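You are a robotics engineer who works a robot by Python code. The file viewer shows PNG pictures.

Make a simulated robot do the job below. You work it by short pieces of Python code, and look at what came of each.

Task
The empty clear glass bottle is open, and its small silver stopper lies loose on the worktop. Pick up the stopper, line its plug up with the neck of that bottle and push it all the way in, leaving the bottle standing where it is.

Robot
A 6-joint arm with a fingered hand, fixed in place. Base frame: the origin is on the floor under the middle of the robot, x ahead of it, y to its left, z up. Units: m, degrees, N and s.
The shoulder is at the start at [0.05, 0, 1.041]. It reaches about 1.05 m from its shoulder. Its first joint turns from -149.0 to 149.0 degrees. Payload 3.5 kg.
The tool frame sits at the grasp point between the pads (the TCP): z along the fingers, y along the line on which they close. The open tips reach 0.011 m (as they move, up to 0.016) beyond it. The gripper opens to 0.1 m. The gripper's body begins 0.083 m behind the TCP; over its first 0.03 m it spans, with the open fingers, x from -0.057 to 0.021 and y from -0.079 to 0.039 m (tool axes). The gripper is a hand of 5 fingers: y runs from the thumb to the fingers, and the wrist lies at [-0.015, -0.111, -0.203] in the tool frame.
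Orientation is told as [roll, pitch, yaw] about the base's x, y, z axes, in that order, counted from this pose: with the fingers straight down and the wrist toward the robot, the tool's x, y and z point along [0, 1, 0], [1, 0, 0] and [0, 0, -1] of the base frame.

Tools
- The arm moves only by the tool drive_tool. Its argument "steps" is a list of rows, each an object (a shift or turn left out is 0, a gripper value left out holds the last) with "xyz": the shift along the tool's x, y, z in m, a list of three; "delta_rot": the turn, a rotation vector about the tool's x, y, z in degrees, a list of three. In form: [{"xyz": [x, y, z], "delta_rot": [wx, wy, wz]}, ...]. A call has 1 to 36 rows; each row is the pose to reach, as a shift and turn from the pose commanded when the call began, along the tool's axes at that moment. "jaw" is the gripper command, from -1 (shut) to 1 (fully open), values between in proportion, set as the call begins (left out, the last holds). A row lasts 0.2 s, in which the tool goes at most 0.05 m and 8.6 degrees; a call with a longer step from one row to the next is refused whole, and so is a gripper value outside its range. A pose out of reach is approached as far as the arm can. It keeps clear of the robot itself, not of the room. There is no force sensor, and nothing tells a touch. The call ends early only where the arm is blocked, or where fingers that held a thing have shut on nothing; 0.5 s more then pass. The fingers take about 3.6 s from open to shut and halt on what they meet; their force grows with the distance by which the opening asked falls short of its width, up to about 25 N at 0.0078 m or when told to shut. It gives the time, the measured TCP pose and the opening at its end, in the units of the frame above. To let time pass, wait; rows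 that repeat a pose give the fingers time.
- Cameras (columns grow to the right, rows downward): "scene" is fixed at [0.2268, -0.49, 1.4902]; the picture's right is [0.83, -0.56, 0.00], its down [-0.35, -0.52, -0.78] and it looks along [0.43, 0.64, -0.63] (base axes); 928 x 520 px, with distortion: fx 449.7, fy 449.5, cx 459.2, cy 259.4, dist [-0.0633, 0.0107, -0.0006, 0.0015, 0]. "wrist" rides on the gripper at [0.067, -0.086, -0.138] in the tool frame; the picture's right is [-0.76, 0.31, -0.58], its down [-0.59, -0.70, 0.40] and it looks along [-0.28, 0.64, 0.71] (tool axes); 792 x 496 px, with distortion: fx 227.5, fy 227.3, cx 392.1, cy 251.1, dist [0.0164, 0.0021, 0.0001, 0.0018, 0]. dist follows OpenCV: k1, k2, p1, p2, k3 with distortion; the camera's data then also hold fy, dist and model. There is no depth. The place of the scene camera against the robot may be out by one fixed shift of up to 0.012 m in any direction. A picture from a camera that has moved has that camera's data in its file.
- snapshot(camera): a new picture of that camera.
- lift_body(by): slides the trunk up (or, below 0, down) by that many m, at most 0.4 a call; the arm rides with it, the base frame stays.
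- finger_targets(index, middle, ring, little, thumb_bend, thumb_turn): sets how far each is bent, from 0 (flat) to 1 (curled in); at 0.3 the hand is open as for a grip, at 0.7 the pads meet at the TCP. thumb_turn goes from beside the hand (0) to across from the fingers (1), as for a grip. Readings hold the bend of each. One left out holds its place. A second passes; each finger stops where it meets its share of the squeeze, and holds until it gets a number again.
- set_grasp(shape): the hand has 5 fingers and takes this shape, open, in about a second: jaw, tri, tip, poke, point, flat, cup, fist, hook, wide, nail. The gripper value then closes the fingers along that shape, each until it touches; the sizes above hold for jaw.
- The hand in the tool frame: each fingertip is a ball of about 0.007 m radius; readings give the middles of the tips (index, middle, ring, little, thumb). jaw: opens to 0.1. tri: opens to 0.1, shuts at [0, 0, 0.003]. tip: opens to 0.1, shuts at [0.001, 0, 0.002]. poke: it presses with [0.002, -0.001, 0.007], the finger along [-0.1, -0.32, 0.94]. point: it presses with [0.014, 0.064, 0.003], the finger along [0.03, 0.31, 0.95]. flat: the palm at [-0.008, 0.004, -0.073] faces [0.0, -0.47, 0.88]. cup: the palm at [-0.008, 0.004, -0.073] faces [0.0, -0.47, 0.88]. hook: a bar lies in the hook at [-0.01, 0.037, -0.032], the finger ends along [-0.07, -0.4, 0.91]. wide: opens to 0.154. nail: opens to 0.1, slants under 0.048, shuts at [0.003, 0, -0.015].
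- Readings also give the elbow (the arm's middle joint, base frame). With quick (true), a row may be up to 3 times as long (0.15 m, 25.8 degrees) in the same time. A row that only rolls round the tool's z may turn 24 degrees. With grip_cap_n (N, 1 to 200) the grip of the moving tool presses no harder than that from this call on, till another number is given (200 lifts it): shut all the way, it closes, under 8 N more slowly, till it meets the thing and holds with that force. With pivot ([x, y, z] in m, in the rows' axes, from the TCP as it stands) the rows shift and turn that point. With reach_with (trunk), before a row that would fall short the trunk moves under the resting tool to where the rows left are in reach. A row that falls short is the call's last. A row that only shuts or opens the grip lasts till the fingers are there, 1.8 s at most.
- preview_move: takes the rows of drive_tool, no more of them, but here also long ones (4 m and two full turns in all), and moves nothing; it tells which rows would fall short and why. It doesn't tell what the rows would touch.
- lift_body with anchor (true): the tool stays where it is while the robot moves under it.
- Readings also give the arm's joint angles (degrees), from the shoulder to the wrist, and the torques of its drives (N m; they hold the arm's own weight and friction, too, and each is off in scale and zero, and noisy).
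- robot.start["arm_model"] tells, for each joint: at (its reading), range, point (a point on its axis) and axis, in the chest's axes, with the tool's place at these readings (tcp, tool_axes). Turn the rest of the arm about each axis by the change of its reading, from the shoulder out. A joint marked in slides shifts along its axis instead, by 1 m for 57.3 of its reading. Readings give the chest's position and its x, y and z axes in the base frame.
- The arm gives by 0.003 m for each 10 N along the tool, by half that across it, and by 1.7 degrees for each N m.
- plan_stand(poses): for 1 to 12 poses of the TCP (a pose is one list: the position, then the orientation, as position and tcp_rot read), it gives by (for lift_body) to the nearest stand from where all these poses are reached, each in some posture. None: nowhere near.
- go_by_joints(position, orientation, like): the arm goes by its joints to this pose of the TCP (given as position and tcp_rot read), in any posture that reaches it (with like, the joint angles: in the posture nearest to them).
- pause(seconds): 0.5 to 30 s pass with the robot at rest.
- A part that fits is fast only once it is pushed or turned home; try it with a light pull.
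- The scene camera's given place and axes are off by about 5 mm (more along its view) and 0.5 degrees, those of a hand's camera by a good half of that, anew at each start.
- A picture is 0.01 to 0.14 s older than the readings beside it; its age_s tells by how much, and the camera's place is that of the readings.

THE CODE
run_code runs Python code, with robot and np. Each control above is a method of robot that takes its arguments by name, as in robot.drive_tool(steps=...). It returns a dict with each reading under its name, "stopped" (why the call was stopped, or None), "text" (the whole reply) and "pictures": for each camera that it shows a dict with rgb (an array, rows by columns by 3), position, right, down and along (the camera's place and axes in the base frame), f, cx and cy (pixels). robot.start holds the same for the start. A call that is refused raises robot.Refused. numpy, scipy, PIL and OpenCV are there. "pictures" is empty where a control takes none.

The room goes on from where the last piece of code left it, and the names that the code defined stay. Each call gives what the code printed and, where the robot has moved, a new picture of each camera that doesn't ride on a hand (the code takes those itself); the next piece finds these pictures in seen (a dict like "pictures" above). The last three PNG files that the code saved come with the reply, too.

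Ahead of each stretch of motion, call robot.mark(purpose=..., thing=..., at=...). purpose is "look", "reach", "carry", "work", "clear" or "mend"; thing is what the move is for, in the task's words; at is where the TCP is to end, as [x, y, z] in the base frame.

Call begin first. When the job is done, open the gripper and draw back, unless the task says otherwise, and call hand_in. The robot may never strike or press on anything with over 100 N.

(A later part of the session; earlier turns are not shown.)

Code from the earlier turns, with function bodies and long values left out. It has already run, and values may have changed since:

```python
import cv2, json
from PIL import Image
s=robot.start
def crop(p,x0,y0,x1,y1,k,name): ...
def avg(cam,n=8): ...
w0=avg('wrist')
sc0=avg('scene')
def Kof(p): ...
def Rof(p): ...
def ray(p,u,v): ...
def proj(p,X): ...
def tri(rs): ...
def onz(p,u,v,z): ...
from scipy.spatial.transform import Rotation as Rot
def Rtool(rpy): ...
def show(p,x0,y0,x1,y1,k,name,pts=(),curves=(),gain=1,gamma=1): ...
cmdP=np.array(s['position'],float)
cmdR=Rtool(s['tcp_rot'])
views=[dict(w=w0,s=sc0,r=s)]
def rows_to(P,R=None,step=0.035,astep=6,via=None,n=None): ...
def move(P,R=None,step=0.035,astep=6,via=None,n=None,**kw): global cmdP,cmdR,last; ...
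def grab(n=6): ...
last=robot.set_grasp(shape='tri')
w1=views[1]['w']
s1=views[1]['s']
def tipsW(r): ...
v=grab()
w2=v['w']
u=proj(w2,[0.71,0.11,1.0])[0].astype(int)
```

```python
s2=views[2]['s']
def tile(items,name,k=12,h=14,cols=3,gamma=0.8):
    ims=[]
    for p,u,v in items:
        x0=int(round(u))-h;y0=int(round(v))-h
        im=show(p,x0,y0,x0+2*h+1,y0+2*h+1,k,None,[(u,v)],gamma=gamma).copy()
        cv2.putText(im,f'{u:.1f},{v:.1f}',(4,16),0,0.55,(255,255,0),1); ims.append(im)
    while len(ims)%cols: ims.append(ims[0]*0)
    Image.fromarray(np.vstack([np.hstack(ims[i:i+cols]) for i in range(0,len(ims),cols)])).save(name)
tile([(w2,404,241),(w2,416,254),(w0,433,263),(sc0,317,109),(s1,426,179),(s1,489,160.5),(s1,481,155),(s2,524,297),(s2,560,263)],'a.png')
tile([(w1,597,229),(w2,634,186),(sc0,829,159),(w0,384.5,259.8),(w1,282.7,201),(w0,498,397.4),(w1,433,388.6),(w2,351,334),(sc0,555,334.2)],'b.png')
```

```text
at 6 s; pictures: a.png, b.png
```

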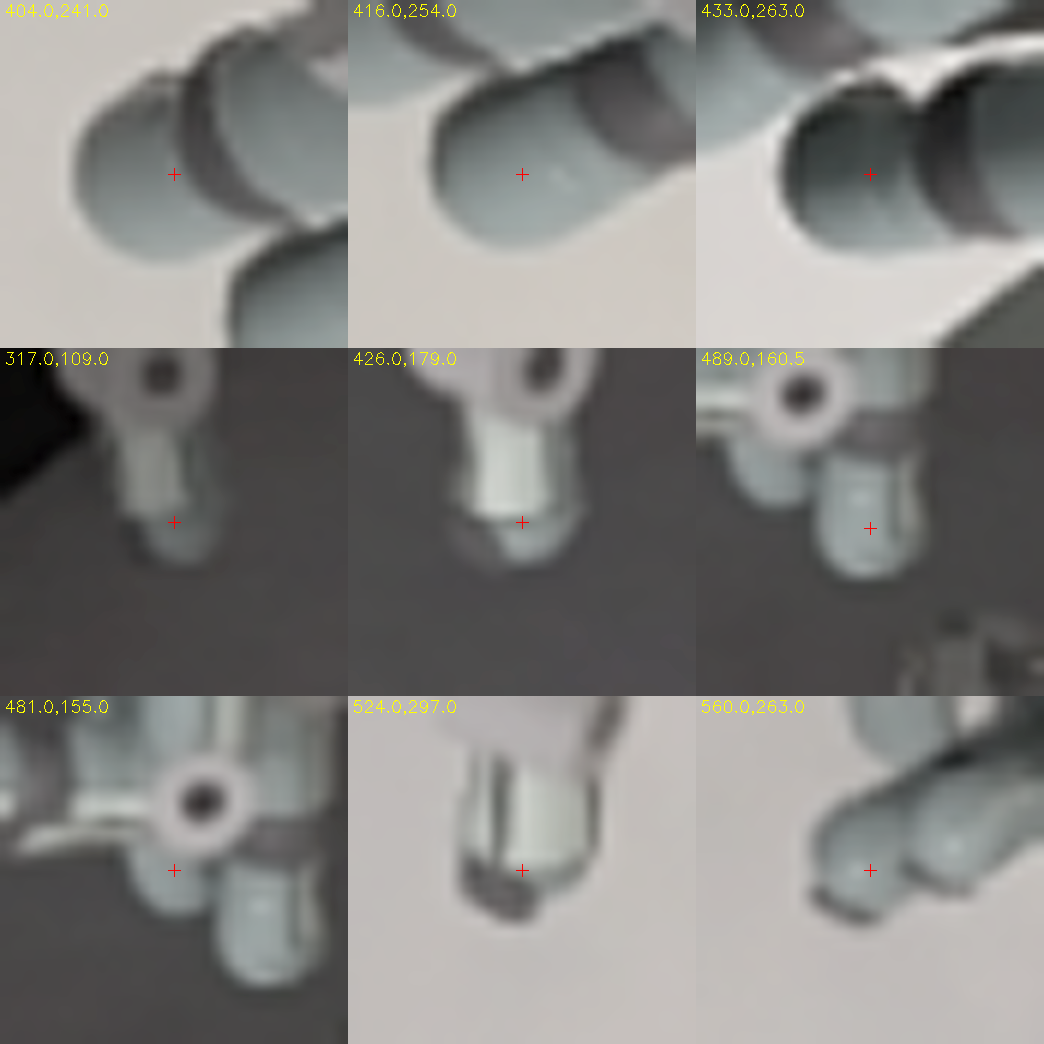

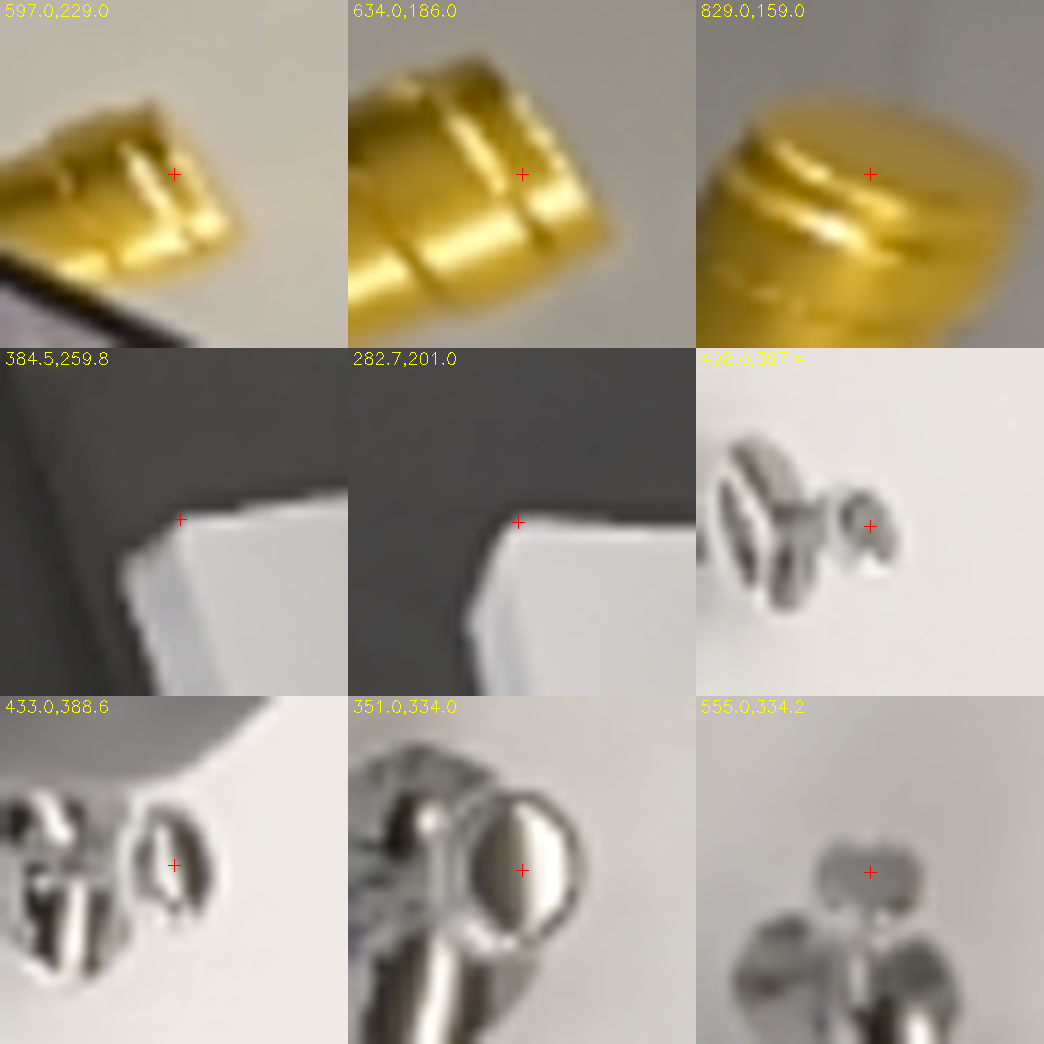

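```python
from scipy.ndimage import map_coordinates, gaussian_filter
from scipy.optimize import least_squares
def edgepts(p,a,b,n=12,w=4):
    g=gaussian_filter(p['rgb'].astype(float).mean(2),0.6); a=np.array(a,float);b=np.array(b,float)
    t=(b-a)/np.linalg.norm(b-a); nn=np.array([-t[1],t[0]]); out=[]
    ss=np.arange(-w,w+.01,0.05)
    for f in np.linspace(0,1,n):
        c=a+(b-a)*f
        pr=np.mean([map_coordinates(g,[(c+t*j)[1]+ss*nn[1],(c+t*j)[0]+ss*nn[0]],order=3,mode='nearest') for j in range(-3,4)],0)
        d=np.abs(np.gradient(pr)); out.append(c+nn*ss[np.argmax(d)])
    return np.array(out)
E=[('s',0,edgepts(sc0,(476,250),(408,508))),('s',1,edgepts(sc0,(520,215.5),(745,238))),
   (2,0,edgepts(w2,(218,138),(111,485))),(2,1,edgepts(w2,(297,113),(455,190))),
   (1,1,edgepts(w1,(290,201.5),(340,204.5),5)),(1,1,edgepts(w1,(378,206.5),(435,210),5)),(1,2,edgepts(w1,(281,218),(338,488))),
   (0,1,edgepts(w0,(389,259.5),(405,257.5),3)),(0,2,edgepts(w0,(383,272),(401,326),4)),(0,2,edgepts(w0,(421,392),(453,488),6))]
PO={'knob':[(0,497.9,397.5),(1,433,388.5),(2,351.1,333.8),('s',555,334.4)],
    'wine':[(1,598.6,228.6),(2,636,183.8),('s',830.6,157.7)],
    'corner':[(0,384.4,259.9),(1,282.3,200.8)]}
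X0={'knob':[0.597,-0.185,0.95],'wine':[1,-0.31,1.2],'corner':[0.764,0.21,0.906]}
WT=[(2,0,403.4,240.6),(2,1,415.6,253.1),(0,2,432.8,262.7)]
ST=[(0,4,316.8,108.5),(1,4,425.6,178.2),(1,1,488.7,160.3),(1,0,481.3,154.6),(2,4,524,295.5),(2,2,559.9,262),(0,1,378,96.7)]
def corr(p,x):
    q=dict(p); R=Rof(p); U,_,Vt=np.linalg.svd(R); R=U@Vt
    q['position']=p['position']+R.T@x[:3]; R2=Rot.from_rotvec(x[3:6]).as_matrix()@R
    q['right'],q['down'],q['along']=R2; return q
def solveBA(verbose=True,extra=None,xe0=()):
    names=list(PO); nv=len(views)
    def unpack(x):
        xw,xs=x[:6],x[6:12]; xv=x[12:12+6*nv].reshape(nv,6); k=12+6*nv
        P={n:x[k+3*i:k+3*i+3] for i,n in enumerate(names)}; k+=3*len(names)
        C={i:corr(corr(views[i]['w'],xw),xv[i]) for i in range(nv)}; C['s']=corr(sc0,xs)
        return xw,xs,xv,P,C,x[k],x[k+1],x[k+2:]
    def res(x,parts=False):
        xw,xs,xv,P,C,ang,th,xe=unpack(x); o={}
        o['prior']=np.r_[xw[:3]/0.003,xw[3:]/0.005,xs[:3]/0.009,xs[3:]/0.008,(xv[:,:3]/0.0003).ravel(),(xv[:,3:]/0.0008).ravel()]
        o['pts']=np.concatenate([(proj(C[c],P[n])[0]-[u,v])/0.35 for n in names for c,u,v in PO[n]])
        o['wt']=np.concatenate([(proj(corr(views[i]['w'],xw),tipsW(views[i]['r'])[f])[0]-[u,v])/0.7 for i,f,u,v in WT])
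        o['st']=np.concatenate([(proj(C['s'],tipsW(views[i]['r'])[f])[0]-[u,v])/0.7 for i,f,u,v in ST])
        e=[]
        for c,l,pts in E:
            d=np.array([np.cos(ang),np.sin(ang),0]) if l!=1 else np.array([-np.sin(ang),np.cos(ang),0])
            A=P['corner']-[0,0,th*(l==2)]; n=np.cross(d,A-C[c]['position']); n=Rof(C[c])@n; n/=np.linalg.norm(n[:2])
            xn=cv2.undistortPoints(pts[:,None],Kof(C[c]),C[c]['dist'])[:,0]
            e.append((xn@n[:2]+n[2])*C[c]['f']/0.6)
        o['edge']=np.concatenate(e)
        if extra: o['extra']=extra(xe,C,P)
        return o if parts else np.concatenate(list(o.values()))
    x0=np.r_[np.zeros(12+6*nv),np.concatenate([X0[n] for n in names]),0.78,0.03,xe0]
    sol=least_squares(res,x0,x_scale=0.001,loss='soft_l1',f_scale=2)
    sd=np.sqrt(np.diag(np.linalg.inv(sol.jac.T@sol.jac)))
    xw,xs,xv,P,C,ang,th,xe=unpack(sol.x)
    if verbose:
        print('xw',xw,sd[:6]);print('xs',xs,sd[6:12]);print(P,np.degrees(ang),th,xe);print(sd[12+6*nv:])
        for k,v in res(sol.x,True).items(): print(k,np.round(v,1))
    return xw,xs,P,C,xe
xw,xs,P,C,_=solveBA()
```

```text
xw [-0.0025 -0.0026  0.0047 -0.0001 -0.0027 -0.0004] [0.0006 0.0006 0.0008 0.002  0.0019 0.0019]
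xs [-0.0115 -0.0008  0.0018  0.0062  0.0024 -0.0052] [0.0018 0.0018 0.0017 0.0024 0.0024 0.0014]
{'knob': array([ 0.6008, -0.1769,  0.9531]), 'wine': array([ 0.967 , -0.3076,  1.2104]), 'corner': array([0.7601, 0.2147, 0.9119])} 44.892362696795786 0.023750356983401874 []
[0.0009 0.0006 0.0011 0.0018 0.0011 0.001  0.001  0.0009 0.0011 0.0018
 0.0014]
prior [-0.8 -0.9  1.6 -0.  -0.5 -0.1 -1.3 -0.1  0.2  0.8  0.3 -0.7  0.3  0.
  0.  -0.2  0.  -0.3  0.2 -0.   0.5  0.1 -0.4  0.2  0.1  0.2  0.2 -0.1
 -0.  -0.4]
pts [ 0.7 -0.5  0.5 -0.6 -0.4  0.2 -0.4  0.5  0.5  0.  -0.4  0.2  0.  -0.3
  0.2  0.1 -2.8 -0.1]
wt [-1.3 -0.  -0.4 -1.4  1.1  1. ]
st [-0.7 -0.4  0.1 -0.5  1.3  1.4  0.5  1.1 -0.1 -2.2 -0.1  0.3 -0.3  0.3]
edge [ 0.1 -0.  -0.1  0.   0.1  0.1  0.   0.1  0.   0.  -0.1 -0.2  0.1  0.2
  0.4  0.2 -0.1  0.  -0.   0.1 -0.2 -0.1  0.1 -0.2  0.2  0.3  0.1  0.2
  0.2  0.1  0.1  0.   0.  -0.  -0.   0.   0.4  0.6  0.5  0.2  0.3  0.4
  0.1 -0.1  0.  -0.  -0.2 -0.3  0.   0.2  0.  -0.2 -0.2 -0.4 -0.5 -0.5
 -0.4 -0.2  0.2  0.1  0.2  0.1  0.1  0.2 -0.1  0.  -0.2  0.1 -0.2 -0.1
 -0.2 -0.4 -0.3 -0.   0.3  0.   0.2 -0.1 -0.   0.  -0.3 -0.1 -0.1]
at 6 s; pictures: none, as the robot has not moved
```

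```python
def circ(c,r,ax=(0,0,1)):
    ax=np.array(ax,float);ax/=np.linalg.norm(ax);a=np.cross(ax,[0,1,0]);a/=np.linalg.norm(a);b=np.cross(ax,a)
    t=np.linspace(0,2*np.pi,49); return np.array(c)+r*(np.outer(np.cos(t),a)+np.outer(np.sin(t),b))
def over(cams,ctr,circles,name,size=0.04,px=480,gamma=0.8,gain=1,raw=True):
    cols=[]
    for p in cams:
        u=proj(p,ctr)[0]; h=int(size*p['f']/((np.array(ctr)-p['position'])@p['along']))
        x0,y0=int(u[0])-h,max(0,int(u[1])-h); k=px/(2*h)
        a=show(p,x0,y0,x0+2*h,y0+2*h,k,None,curves=[proj(p,c) for c in circles],gamma=gamma,gain=gain)
        b=show(p,x0,y0,x0+2*h,y0+2*h,k,None,gamma=gamma,gain=gain)
        cols.append(np.vstack([a[:px,:px],b[:px,:px]]) if raw else a[:px,:px])
    Image.fromarray(np.hstack(cols)).save(name)
kx,ky,kz=P['knob']
over([C[0],C[1],C[2],C['s']],[kx,ky,0.935],[circ([kx,ky,z],r) for z,r in [(0.912,0.008),(0.927,0.0155),(0.930,0.0155),(0.953,0.007)]],'a.png',size=0.035,px=420)
print(tri([ray(C[1],360.5,207.5),ray(C['s'],498.5,172)]))
print(onz(C['s'],495.3,241,0.912),onz(C[2],247,143,0.912))
bx,by=0.713,0.118
cs=[circ([bx,by,z],r) for z,r in [(0.913,0.03),(1.0,0.03),(1.055,0.0115),(1.075,0.012),(1.075,0.008)]]
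over([C[1],C[2],C['s']],[bx,by,1.0],cs,'b.png',size=0.1,px=560)
```

```text
(array([0.7032, 0.108 , 1.0793]), [np.float64(0.0006211032652679633), np.float64(0.0006211032652679089)])
[0.7067 0.1108 0.912 ] [0.7009 0.1109 0.912 ]
at 6 s; pictures: a.png, b.png
```

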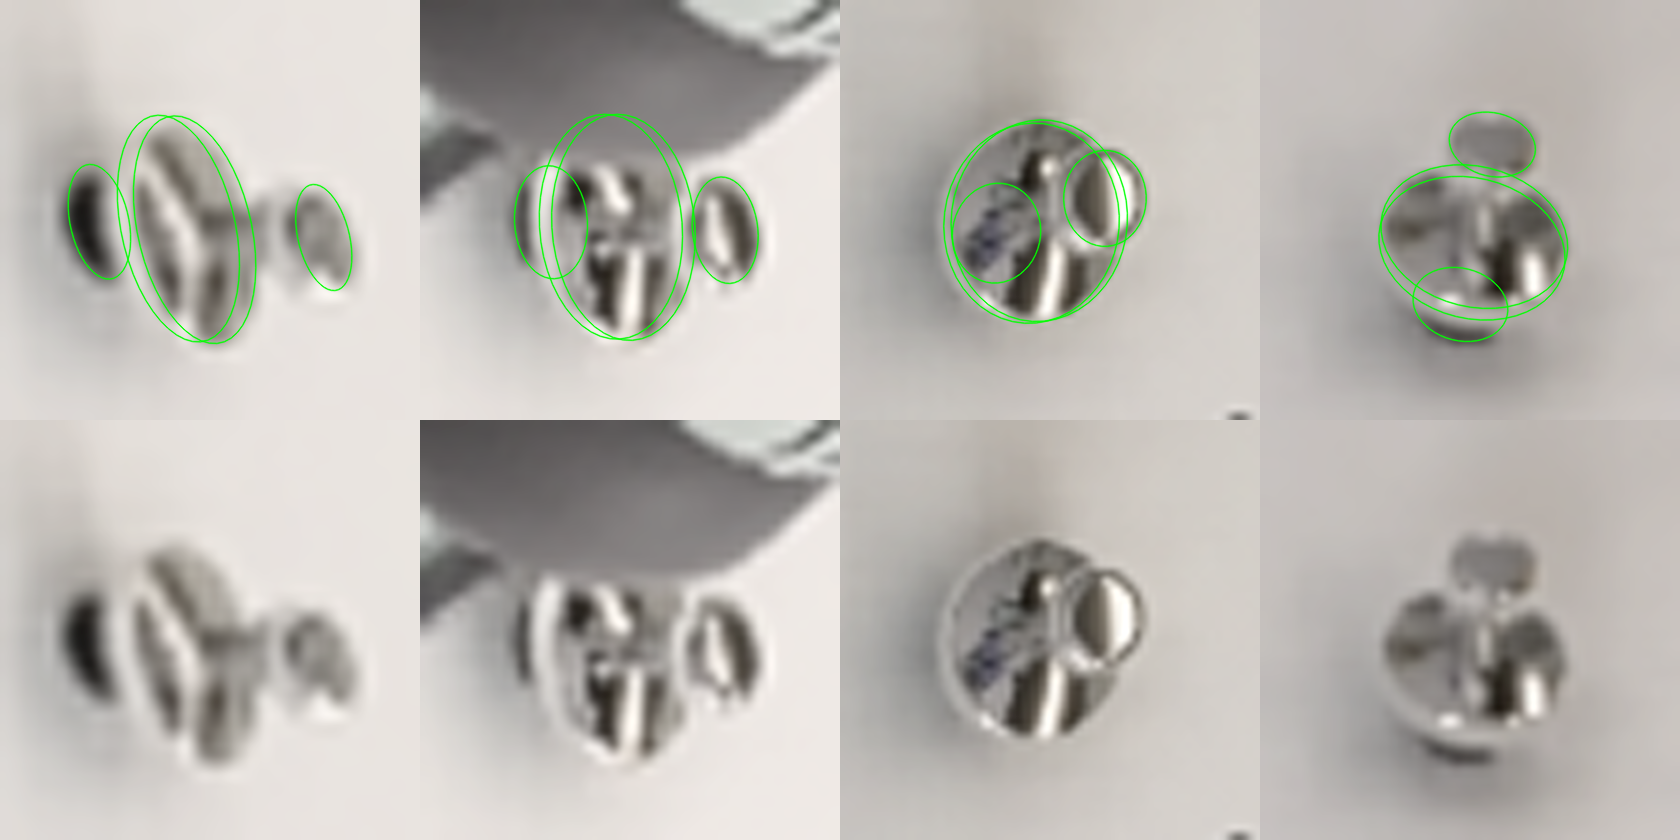

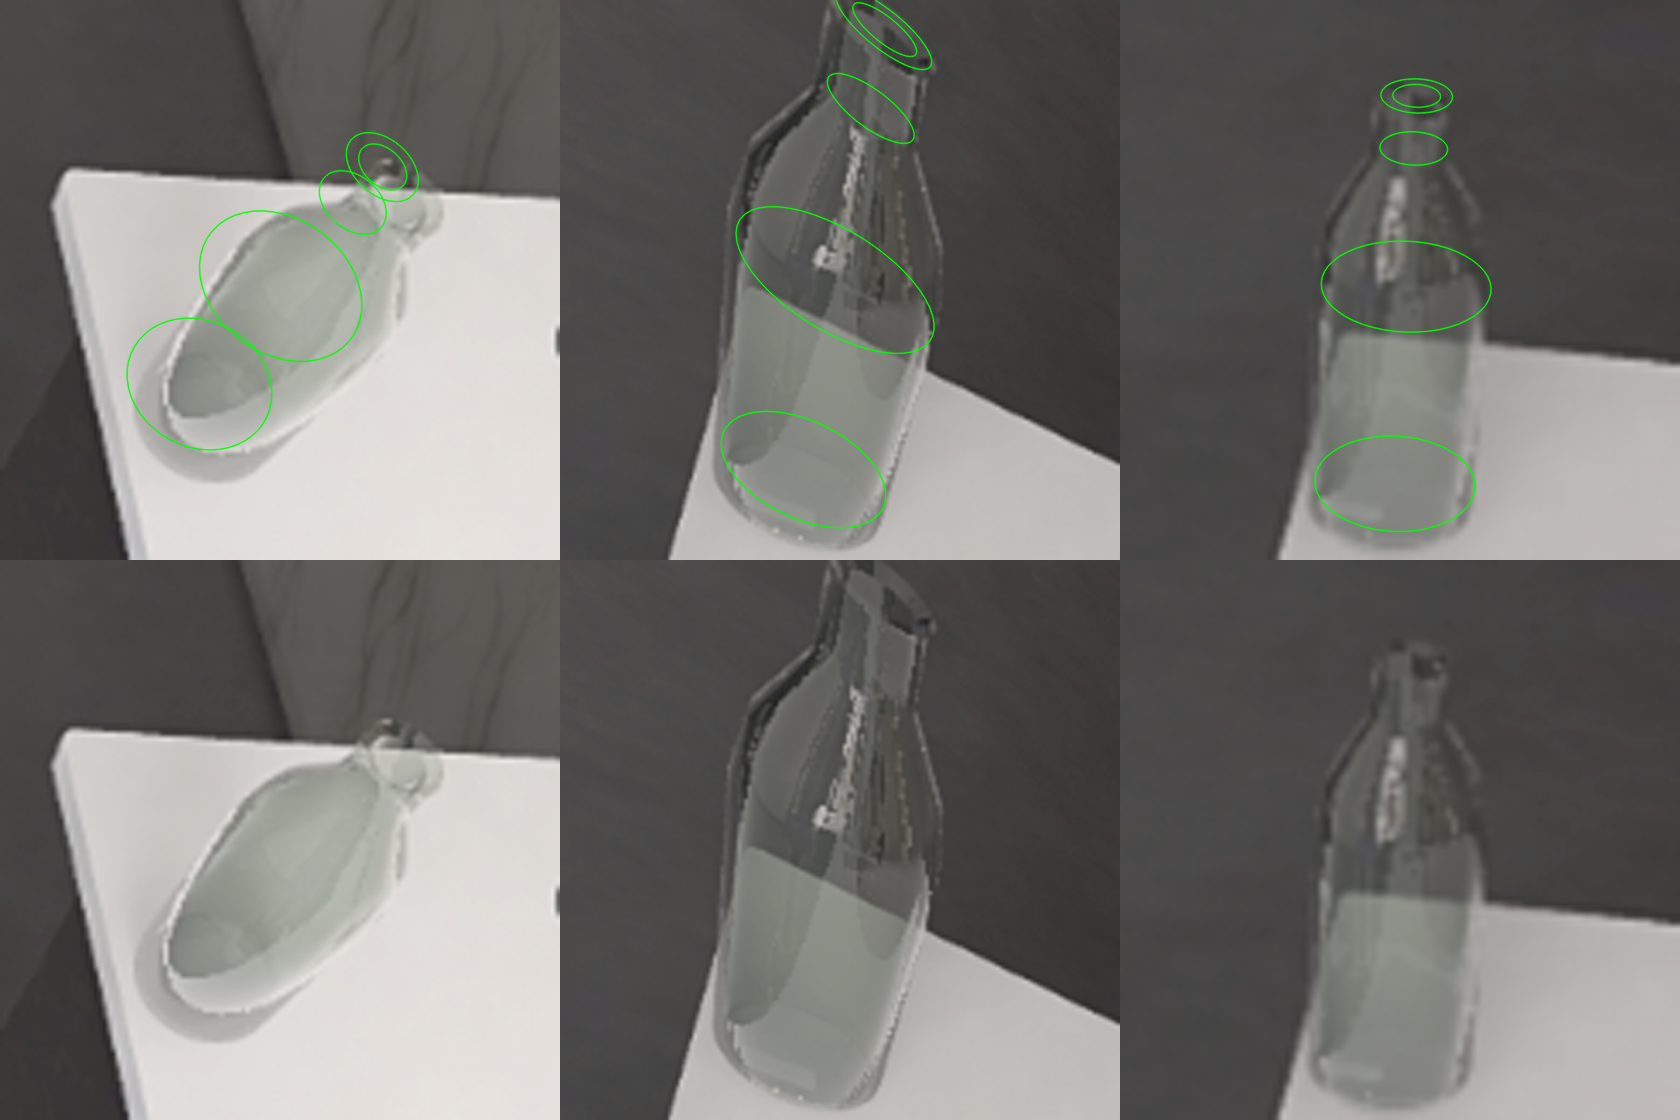

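```python
robot.mark(purpose='reach',thing='small silver stopper',at=[0.601,-0.177,0.946])
move([kx,ky,0.975],via=[kx,ky,1.03],n=8,jaw=-0.25)
v=grab(); w3=v['w']; Image.fromarray(w3['rgb']).save('a.png')
c3=corr(w3,xw); cs3=corr(v['s'],xs)
stop=lambda x,y,z0,ax=(0,0,1):[circ(np.array([x,y,z0])+np.array(ax)*z,r,ax) for z,r in [(0,0.008),(0.013,0.0155),(0.016,0.0155),(0.041,0.007)]]
over([c3,cs3],[kx,ky,0.955],stop(kx,ky,0.912),'b.png',size=0.05,px=600)
```

```text
time_s: 7.6
position: [0.6005, -0.1801, 0.9775]
tcp_rot: [-0.1, -0.2, 15.0]
finger_gap: 0.037
shape: tri
bend: [0.57, 0.56, 0.94, 0.96, 0.55, 1.0]
fingertips: [[0.009, 0.0238, 0.0039], [-0.0082, 0.0244, 0.0033], [-0.0242, -0.0167, -0.0407], [-0.0337, -0.0164, -0.0494], [0.0003, -0.0253, 0.0021]]
joint angles: [26.6, 105.5, 0.0, 2.1, 24.3, -77.1, -41.0]
joint torques: [-0.16, 15.88, 0.68, 6.93, 0.24, 0.7, 0.34]
elbow: [0.409, -0.1805, 1.1516]
joints allow a turn about the tool's z of: [130.0, -20.0]
trunk travel left (down, up): [-0.536, 0.174]
chest position: [0.0002, -0.0001, 1.0414]
chest axes: [[1.0, 0.0, -0.0005], [0.0, 1.0, -0.0002], [0.0005, 0.0002, 1.0]]
at 8 s; pictures: scene, a.png, b.png
```

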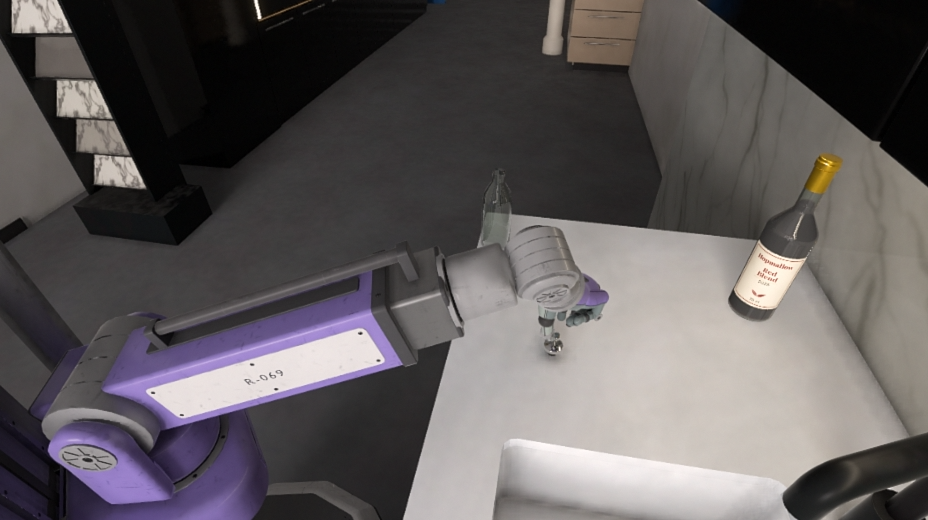

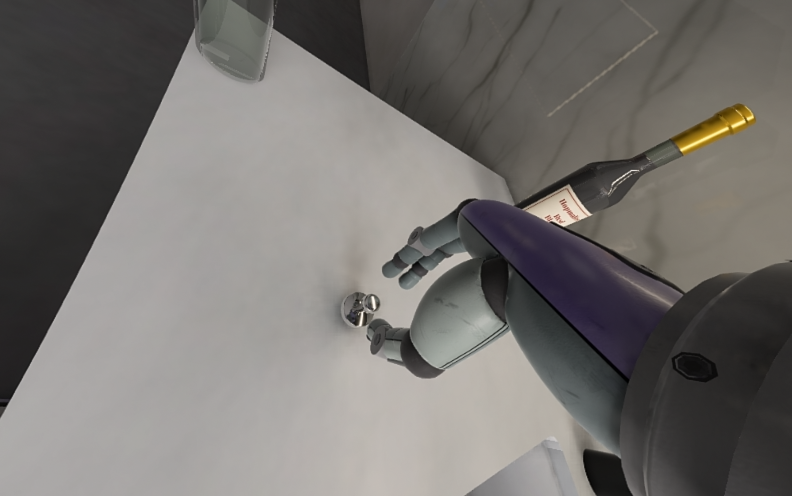

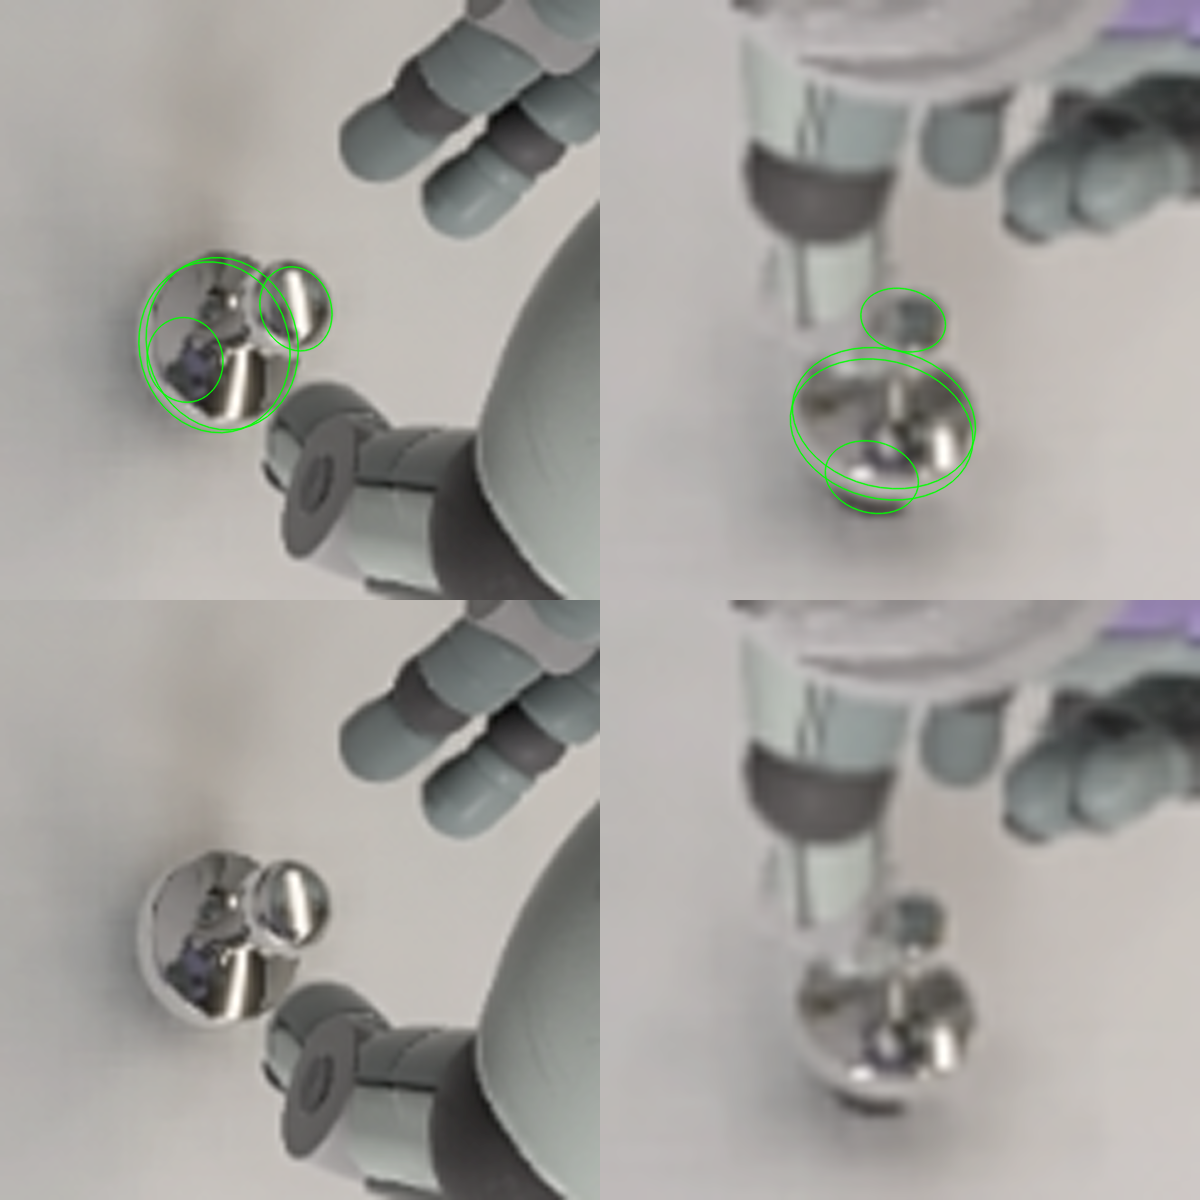

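```python
def orth(R): U,_,Vt=np.linalg.svd(R); return U@Vt
for v in views:
    Rt=Rtool(v['r']['tcp_rot']); print(Rt.T@(v['w']['position']-v['r']['position']), (Rof(v['w'])@Rt).ravel())
print(robot.snapshot(camera='wrist').keys())
tile([(w3,390,270),(w3,407,281),(w3,372,302),(w3,747,112),(views[3]['s'],562,312),(views[3]['s'],570.5,322)],'a.png')
print(proj(c3,tipsW(last)),proj(cs3,tipsW(last)),proj(c3,P['wine']))
```

```text
[ 0.0669 -0.0887 -0.138 ] [-0.7566  0.305  -0.5784 -0.5888 -0.7025  0.3997 -0.2844  0.643   0.7111]
[ 0.0673 -0.0877 -0.1389] [-0.757   0.3055 -0.5775 -0.5883 -0.7031  0.3994 -0.284   0.6421  0.7121]
[ 0.0661 -0.0886 -0.1384] [-0.7564  0.3065 -0.5778 -0.5891 -0.7032  0.3981 -0.2843  0.6416  0.7124]
[ 0.067  -0.0879 -0.138 ] [-0.7576  0.307  -0.576  -0.5885 -0.7031  0.3993 -0.2824  0.6414  0.7132]
dict_keys(['stopped', 'text', 'taken', 'pictures'])
[[390.3255 269.4755]
 [406.6576 280.3646]
 [454.3711 326.6326]
 [477.2365 331.9077]
 [379.1631 330.5903]] [[561.0017 315.6409]
 [570.8302 320.3836]
 [570.5713 320.8827]
 [577.5653 319.7515]
 [548.9737 335.84  ]] [[743.22   114.8921]]
at 8 s; pictures: a.png
```

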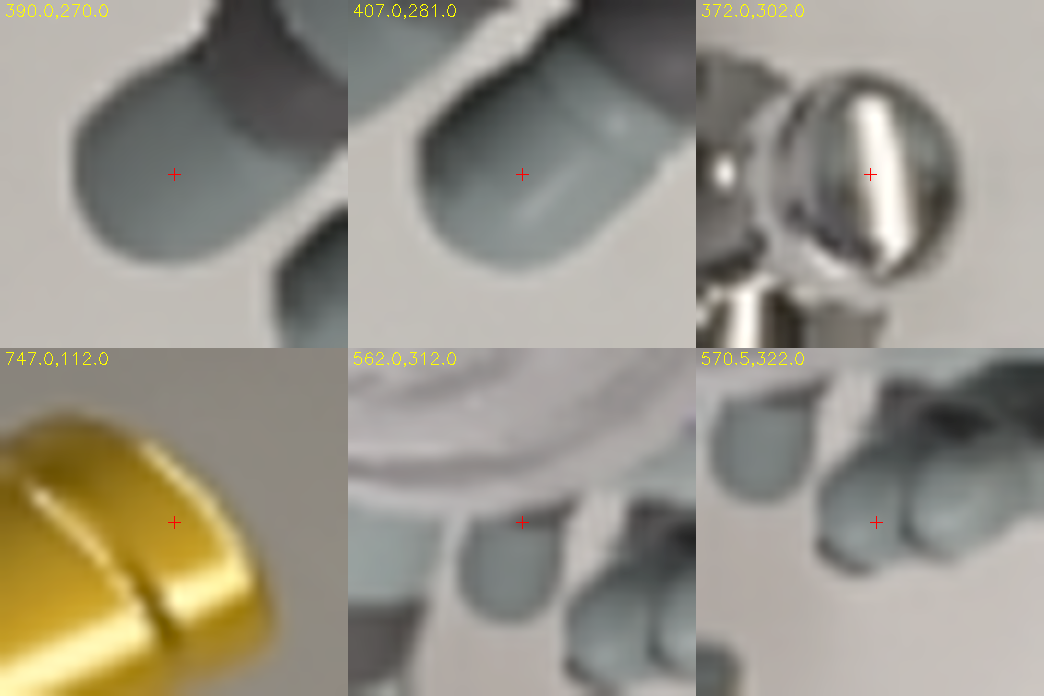

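```python
PO['knob'].append((3,371.9,302.1))
WT+= [(3,0,389.8,269.2),(3,1,406.6,280.6)]
ST+= [(3,0,561,316.1),(3,2,569.9,321.2)]
E+=[(3,0,edgepts(w3,(189,42),(12,398),w=6)),(3,1,edgepts(w3,(282,34),(495,172),w=6))]
xw,xs,P,C,_=solveBA()
camT=np.array([0.0668,-0.0882,-0.1383])
camR=orth(np.mean([Rof(v['w'])@Rtool(v['r']['tcp_rot']) for v in views],0))
def tcp_from(w):
    Rt=orth(Rof(w)).T@camR; return w['position']-Rt@camT,Rt
print(tcp_from(w3)[0], last['position'], cmdP)
print(onz(corr(w3,xw),371.9,302.1,P['knob'][2]))
```

```text
xw [-0.0021 -0.0025  0.005  -0.0007 -0.0016 -0.0004] [0.0004 0.0004 0.0007 0.0016 0.0016 0.0017]
xs [-0.0105 -0.0003  0.0026  0.0054  0.0035 -0.0049] [0.0017 0.0016 0.0014 0.0022 0.0023 0.0013]
{'knob': array([ 0.6011, -0.1764,  0.953 ]), 'wine': array([ 0.9669, -0.307 ,  1.21  ]), 'corner': array([0.7599, 0.2149, 0.9121])} 44.95486528072207 0.023862963616551627 []
[0.0007 0.0004 0.0009 0.0016 0.0009 0.0008 0.0009 0.0007 0.0009 0.0016
 0.0013]
prior [-0.7 -0.8  1.7 -0.1 -0.3 -0.1 -1.2 -0.   0.3  0.7  0.4 -0.6  0.3  0.1
 -0.  -0.4 -0.  -0.4 -0.2 -0.5  0.6  0.6  0.5  0.   0.2 -0.5  0.3 -0.1
  0.4  0.2 -0.6  0.2 -0.4  0.5 -0.3 -0.1]
pts [ 0.7 -0.5  0.3 -0.7 -1.  -0.3 -0.7  0.4  0.5  0.4  0.7  0.  -0.5  0.1
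  0.  -0.1  0.2  0.2 -3.  -0. ]
wt [-1.5 -0.1 -0.6 -1.4  1.   1.   0.4  0.4 -0.2 -0.3]
st [-0.7 -0.4 -0.  -0.6  1.3  1.4  0.5  1.1 -0.2 -2.  -0.2  0.4 -0.4  0.4
  0.  -0.4  0.9 -0.2]
edge [ 0.2  0.  -0.   0.   0.1  0.1  0.   0.1  0.   0.  -0.1 -0.3 -0.   0.1
  0.4  0.2 -0.1  0.  -0.   0.1 -0.2 -0.1  0.1 -0.1  0.2  0.3  0.1  0.2
  0.2  0.1  0.1  0.   0.  -0.  -0.   0.   0.3  0.6  0.4  0.1  0.3  0.4
  0.1  0.   0.1  0.1 -0.1 -0.1 -0.   0.2  0.  -0.2 -0.2 -0.4 -0.4 -0.4
 -0.3 -0.1  0.1  0.   0.1  0.   0.   0.1 -0.1  0.  -0.2  0.1 -0.1 -0.1
 -0.3 -0.4 -0.3 -0.1  0.2 -0.   0.1 -0.1  0.   0.1 -0.2 -0.  -0.   0.2
  0.   0.1  0.2  0.  -0.   0.   0.1  0.1 -0.1 -0.1 -0.2  0.2  0.1  0.
  0.1  0.   0.  -0.1 -0.1 -0.1 -0.1 -0.1 -0.1]
[ 0.6005 -0.1796  0.977 ] [0.6005, -0.1801, 0.9775] [ 0.6008 -0.1769  0.975 ]
[ 0.601  -0.1759  0.953 ]
at 8 s; pictures: none, as the robot has not moved
```

```python
move(cmdP+[-0.0002,0.003,-0.031],n=5,jaw=-0.5)
v=grab(); w4=v['w']; print(tcp_from(w4)[0],cmdP)
kx,ky,kz=P['knob']
over([corr(w4,xw),corr(v['s'],xs)],[kx,ky,0.945],stop(kx,ky,0.912),'b.png',size=0.04,px=600)
```

```text
time_s: 9.0
position: [0.5995, -0.1762, 0.9477]
tcp_rot: [-0.1, -0.1, 15.0]
finger_gap: 0.0243
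shape: tri
bend: [0.6, 0.6, 0.94, 0.96, 0.6, 1.0]
fingertips: [[0.0074, 0.0203, 0.0041], [-0.0092, 0.0188, 0.0042], [-0.0242, -0.0167, -0.0407], [-0.0337, -0.0164, -0.0494], [-0.0002, -0.0208, 0.0029]]
joint angles: [26.2, 102.4, 0.0, 1.6, 24.4, -74.1, -42.1]
joint torques: [0.16, 15.47, 0.77, 5.78, 0.31, 0.78, 0.31]
elbow: [0.4085, -0.1757, 1.1308]
joints allow a turn about the tool's z of: [20.0, -20.0]
trunk travel left (down, up): [-0.536, 0.174]
chest position: [0.0003, -0.0001, 1.0414]
chest axes: [[1.0, 0.0, -0.0005], [0.0, 1.0, -0.0002], [0.0005, 0.0002, 1.0]]
[ 0.6001 -0.1762  0.9477] [ 0.6006 -0.1739  0.944 ]
at 9 s; pictures: scene, b.png
```

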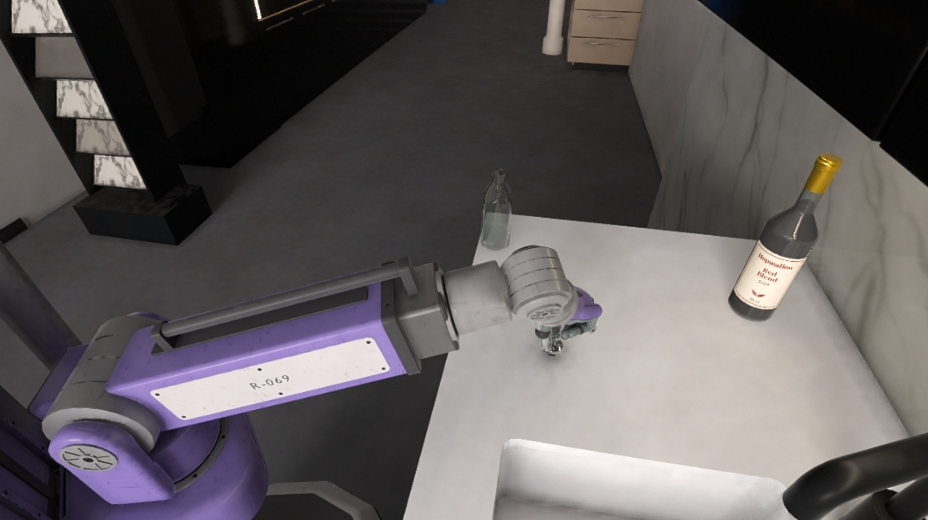

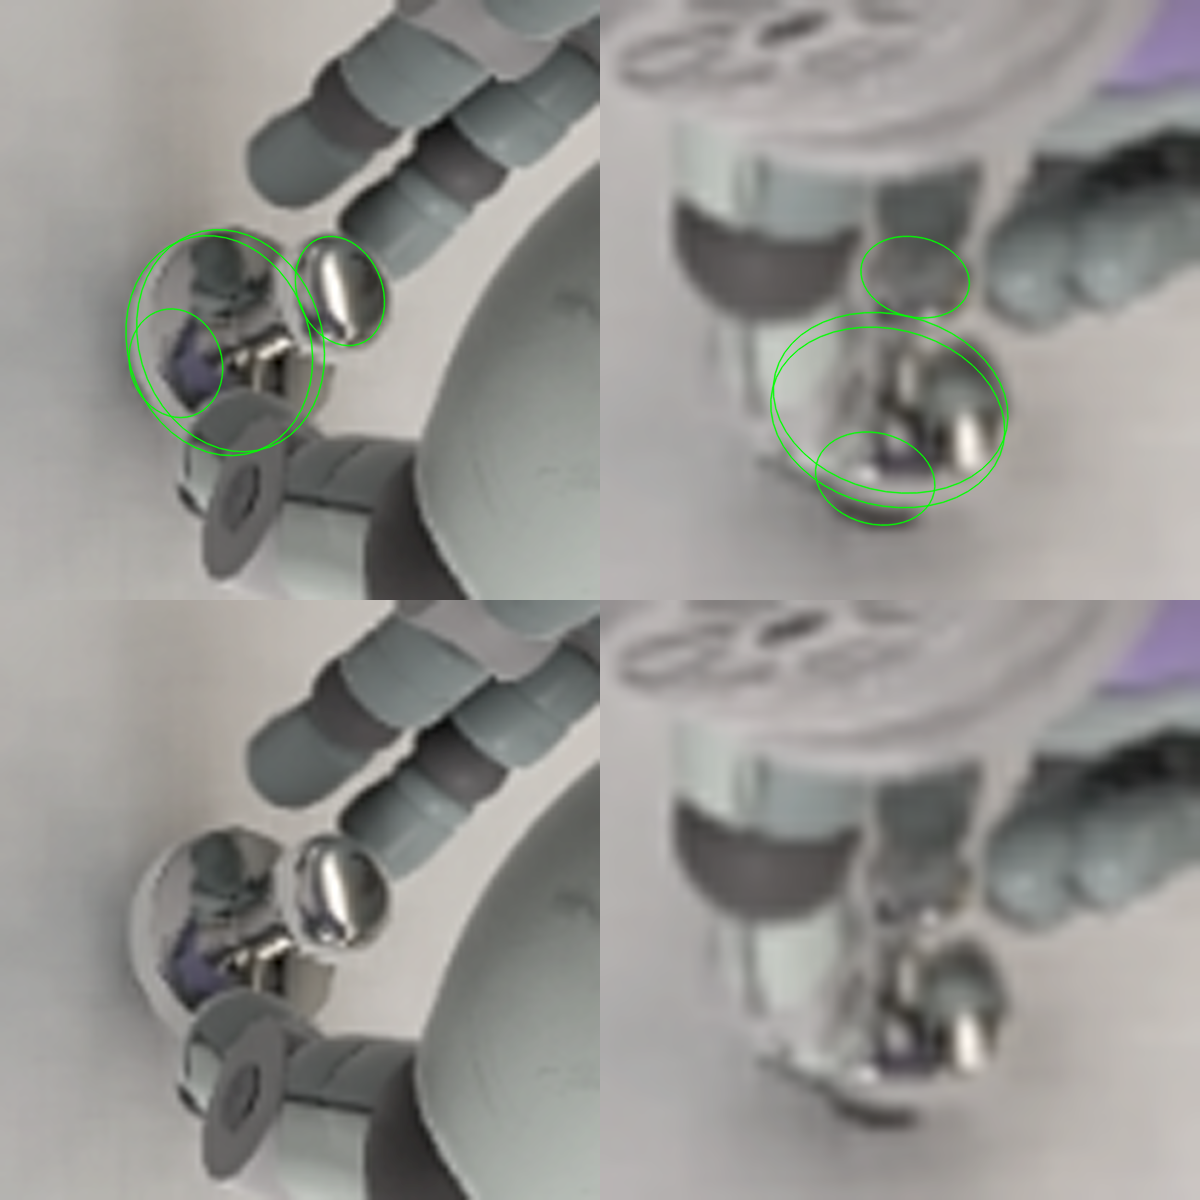

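```python
move(cmdP,n=1,jaw=-1,grip_cap_n=12)
v=grab(); w5=v['w']; print(tcp_from(w5)[0],cmdP)
over([corr(w5,xw),corr(v['s'],xs)],[kx,ky,0.945],stop(kx,ky,0.912),'b.png',size=0.04,px=600)
```

```text
time_s: 10.8
position: [0.5996, -0.1763, 0.9478]
tcp_rot: [-0.1, -0.1, 15.0]
finger_gap: 0.0063
shape: tri
bend: [0.67, 0.7, 0.98, 1.0, 0.68, 1.0]
fingertips: [[0.008, 0.0115, 0.0029], [-0.0089, 0.0062, 0.0041], [-0.0233, -0.0189, -0.0484], [-0.031, -0.0173, -0.0583], [0.0001, -0.0093, 0.0019]]
joint angles: [26.2, 102.4, 0.0, 1.6, 24.4, -74.1, -42.0]
joint torques: [0.09, 15.56, 0.72, 5.67, 0.34, 0.75, 0.32]
elbow: [0.4085, -0.1757, 1.1308]
joints allow a turn about the tool's z of: [20.0, -20.0]
trunk travel left (down, up): [-0.536, 0.174]
chest position: [0.0003, -0.0001, 1.0414]
chest axes: [[1.0, 0.0, -0.0005], [0.0, 1.0, -0.0002], [0.0005, 0.0002, 1.0]]
[ 0.6001 -0.1763  0.9478] [ 0.6006 -0.1739  0.944 ]
at 11 s; pictures: scene, b.png
```

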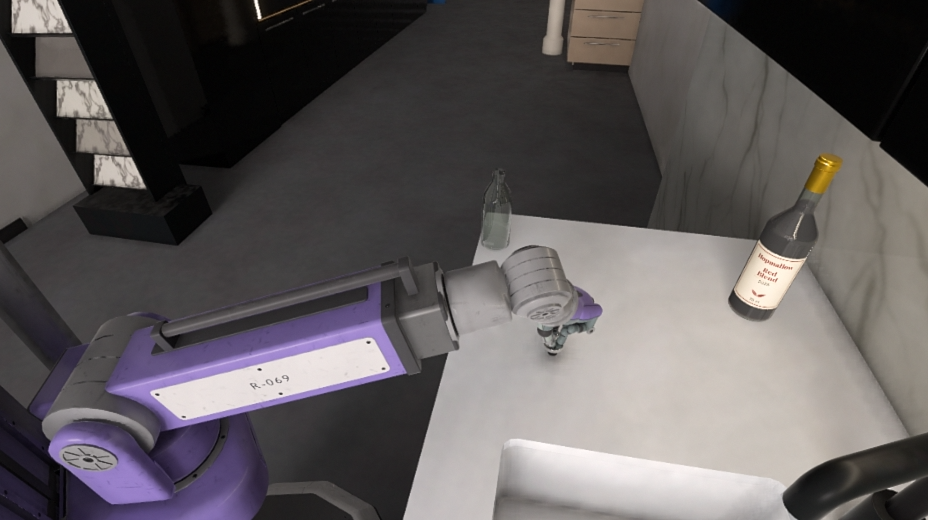

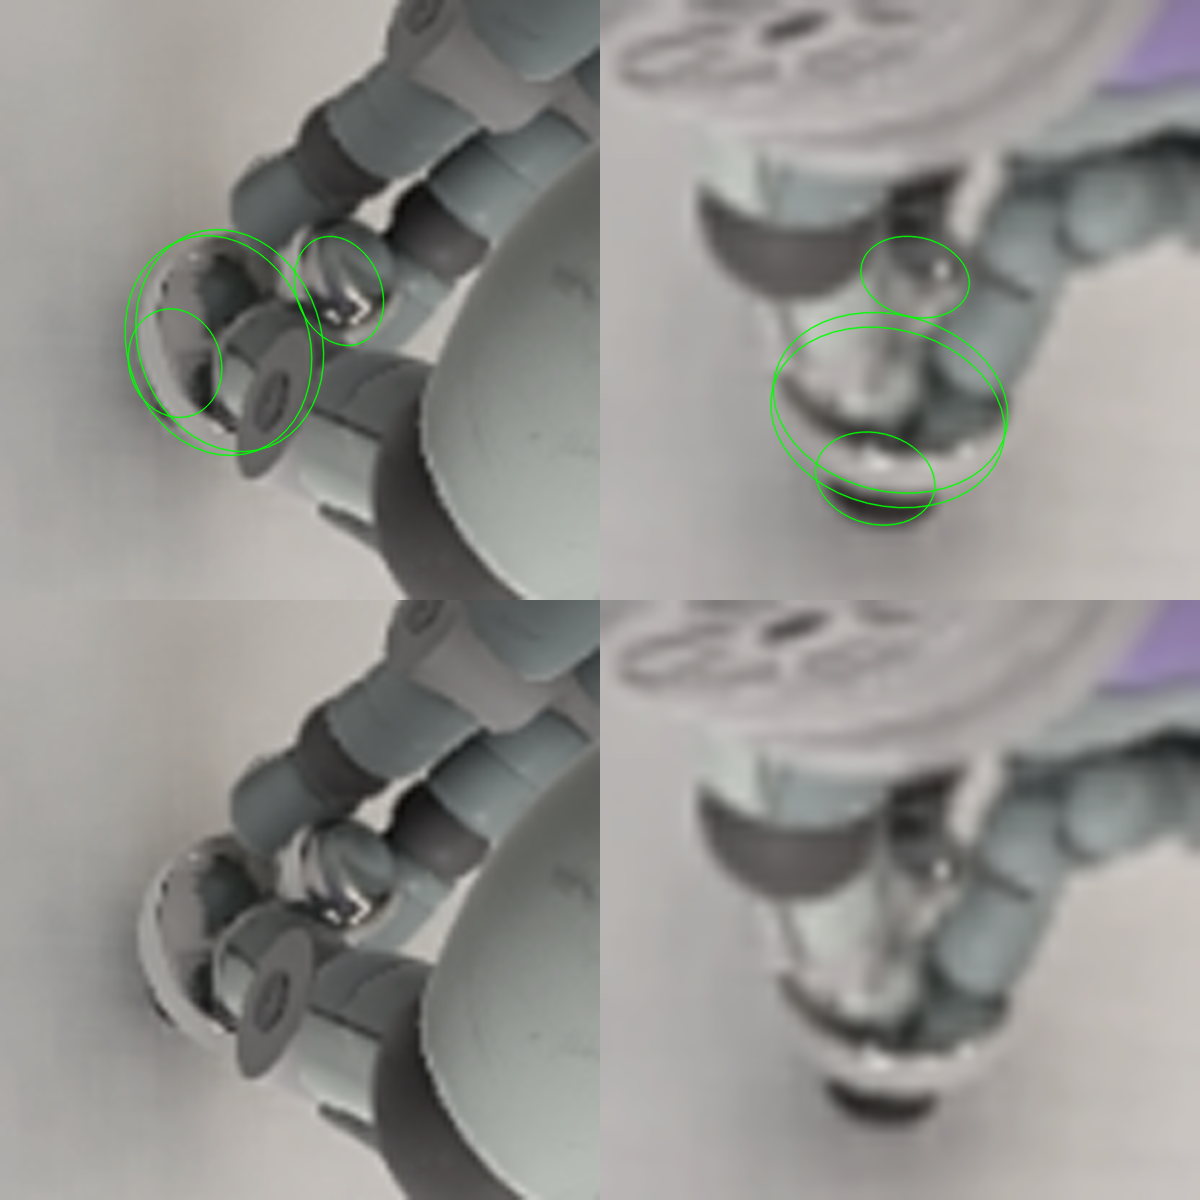

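```python
robot.mark(purpose='carry',thing='small silver stopper',at=[0.703,0.108,1.125])
move(cmdP+[0,0,0.035],n=5)
v=grab(); w6=v['w']; print(tcp_from(w6)[0],cmdP)
d=tcp_from(w6)[0]-tcp_from(w5)[0]
over([corr(w6,xw),corr(v['s'],xs)],np.array([kx,ky,0.945])+d,stop(kx+d[0],ky+d[1],0.912+d[2]),'b.png',size=0.04,px=600)
```

```text
time_s: 12.3
position: [0.5991, -0.1757, 0.9825]
tcp_rot: [-0.1, -0.1, 15.0]
finger_gap: 0.0037
shape: tri
bend: [0.67, 0.71, 1.0, 1.0, 0.68, 1.0]
fingertips: [[0.0094, 0.0111, 0.003], [-0.0083, 0.0047, 0.0033], [-0.0237, -0.0204, -0.0553], [-0.0318, -0.0167, -0.0617], [0.0001, -0.0093, 0.0019]]
joint angles: [26.2, 106.1, 0.0, 2.1, 24.0, -77.5, -40.5]
joint torques: [0.39, 15.02, 0.72, 7.58, 0.4, 0.77, 0.32]
elbow: [0.4119, -0.1783, 1.1571]
joints allow a turn about the tool's z of: [130.0, -20.0]
trunk travel left (down, up): [-0.536, 0.174]
chest position: [0.0002, -0.0001, 1.0414]
chest axes: [[1.0, 0.0, -0.0005], [0.0, 1.0, -0.0002], [0.0005, 0.0002, 1.0]]
[ 0.5993 -0.175   0.9812] [ 0.6006 -0.1739  0.979 ]
at 12 s; pictures: scene, b.png
```

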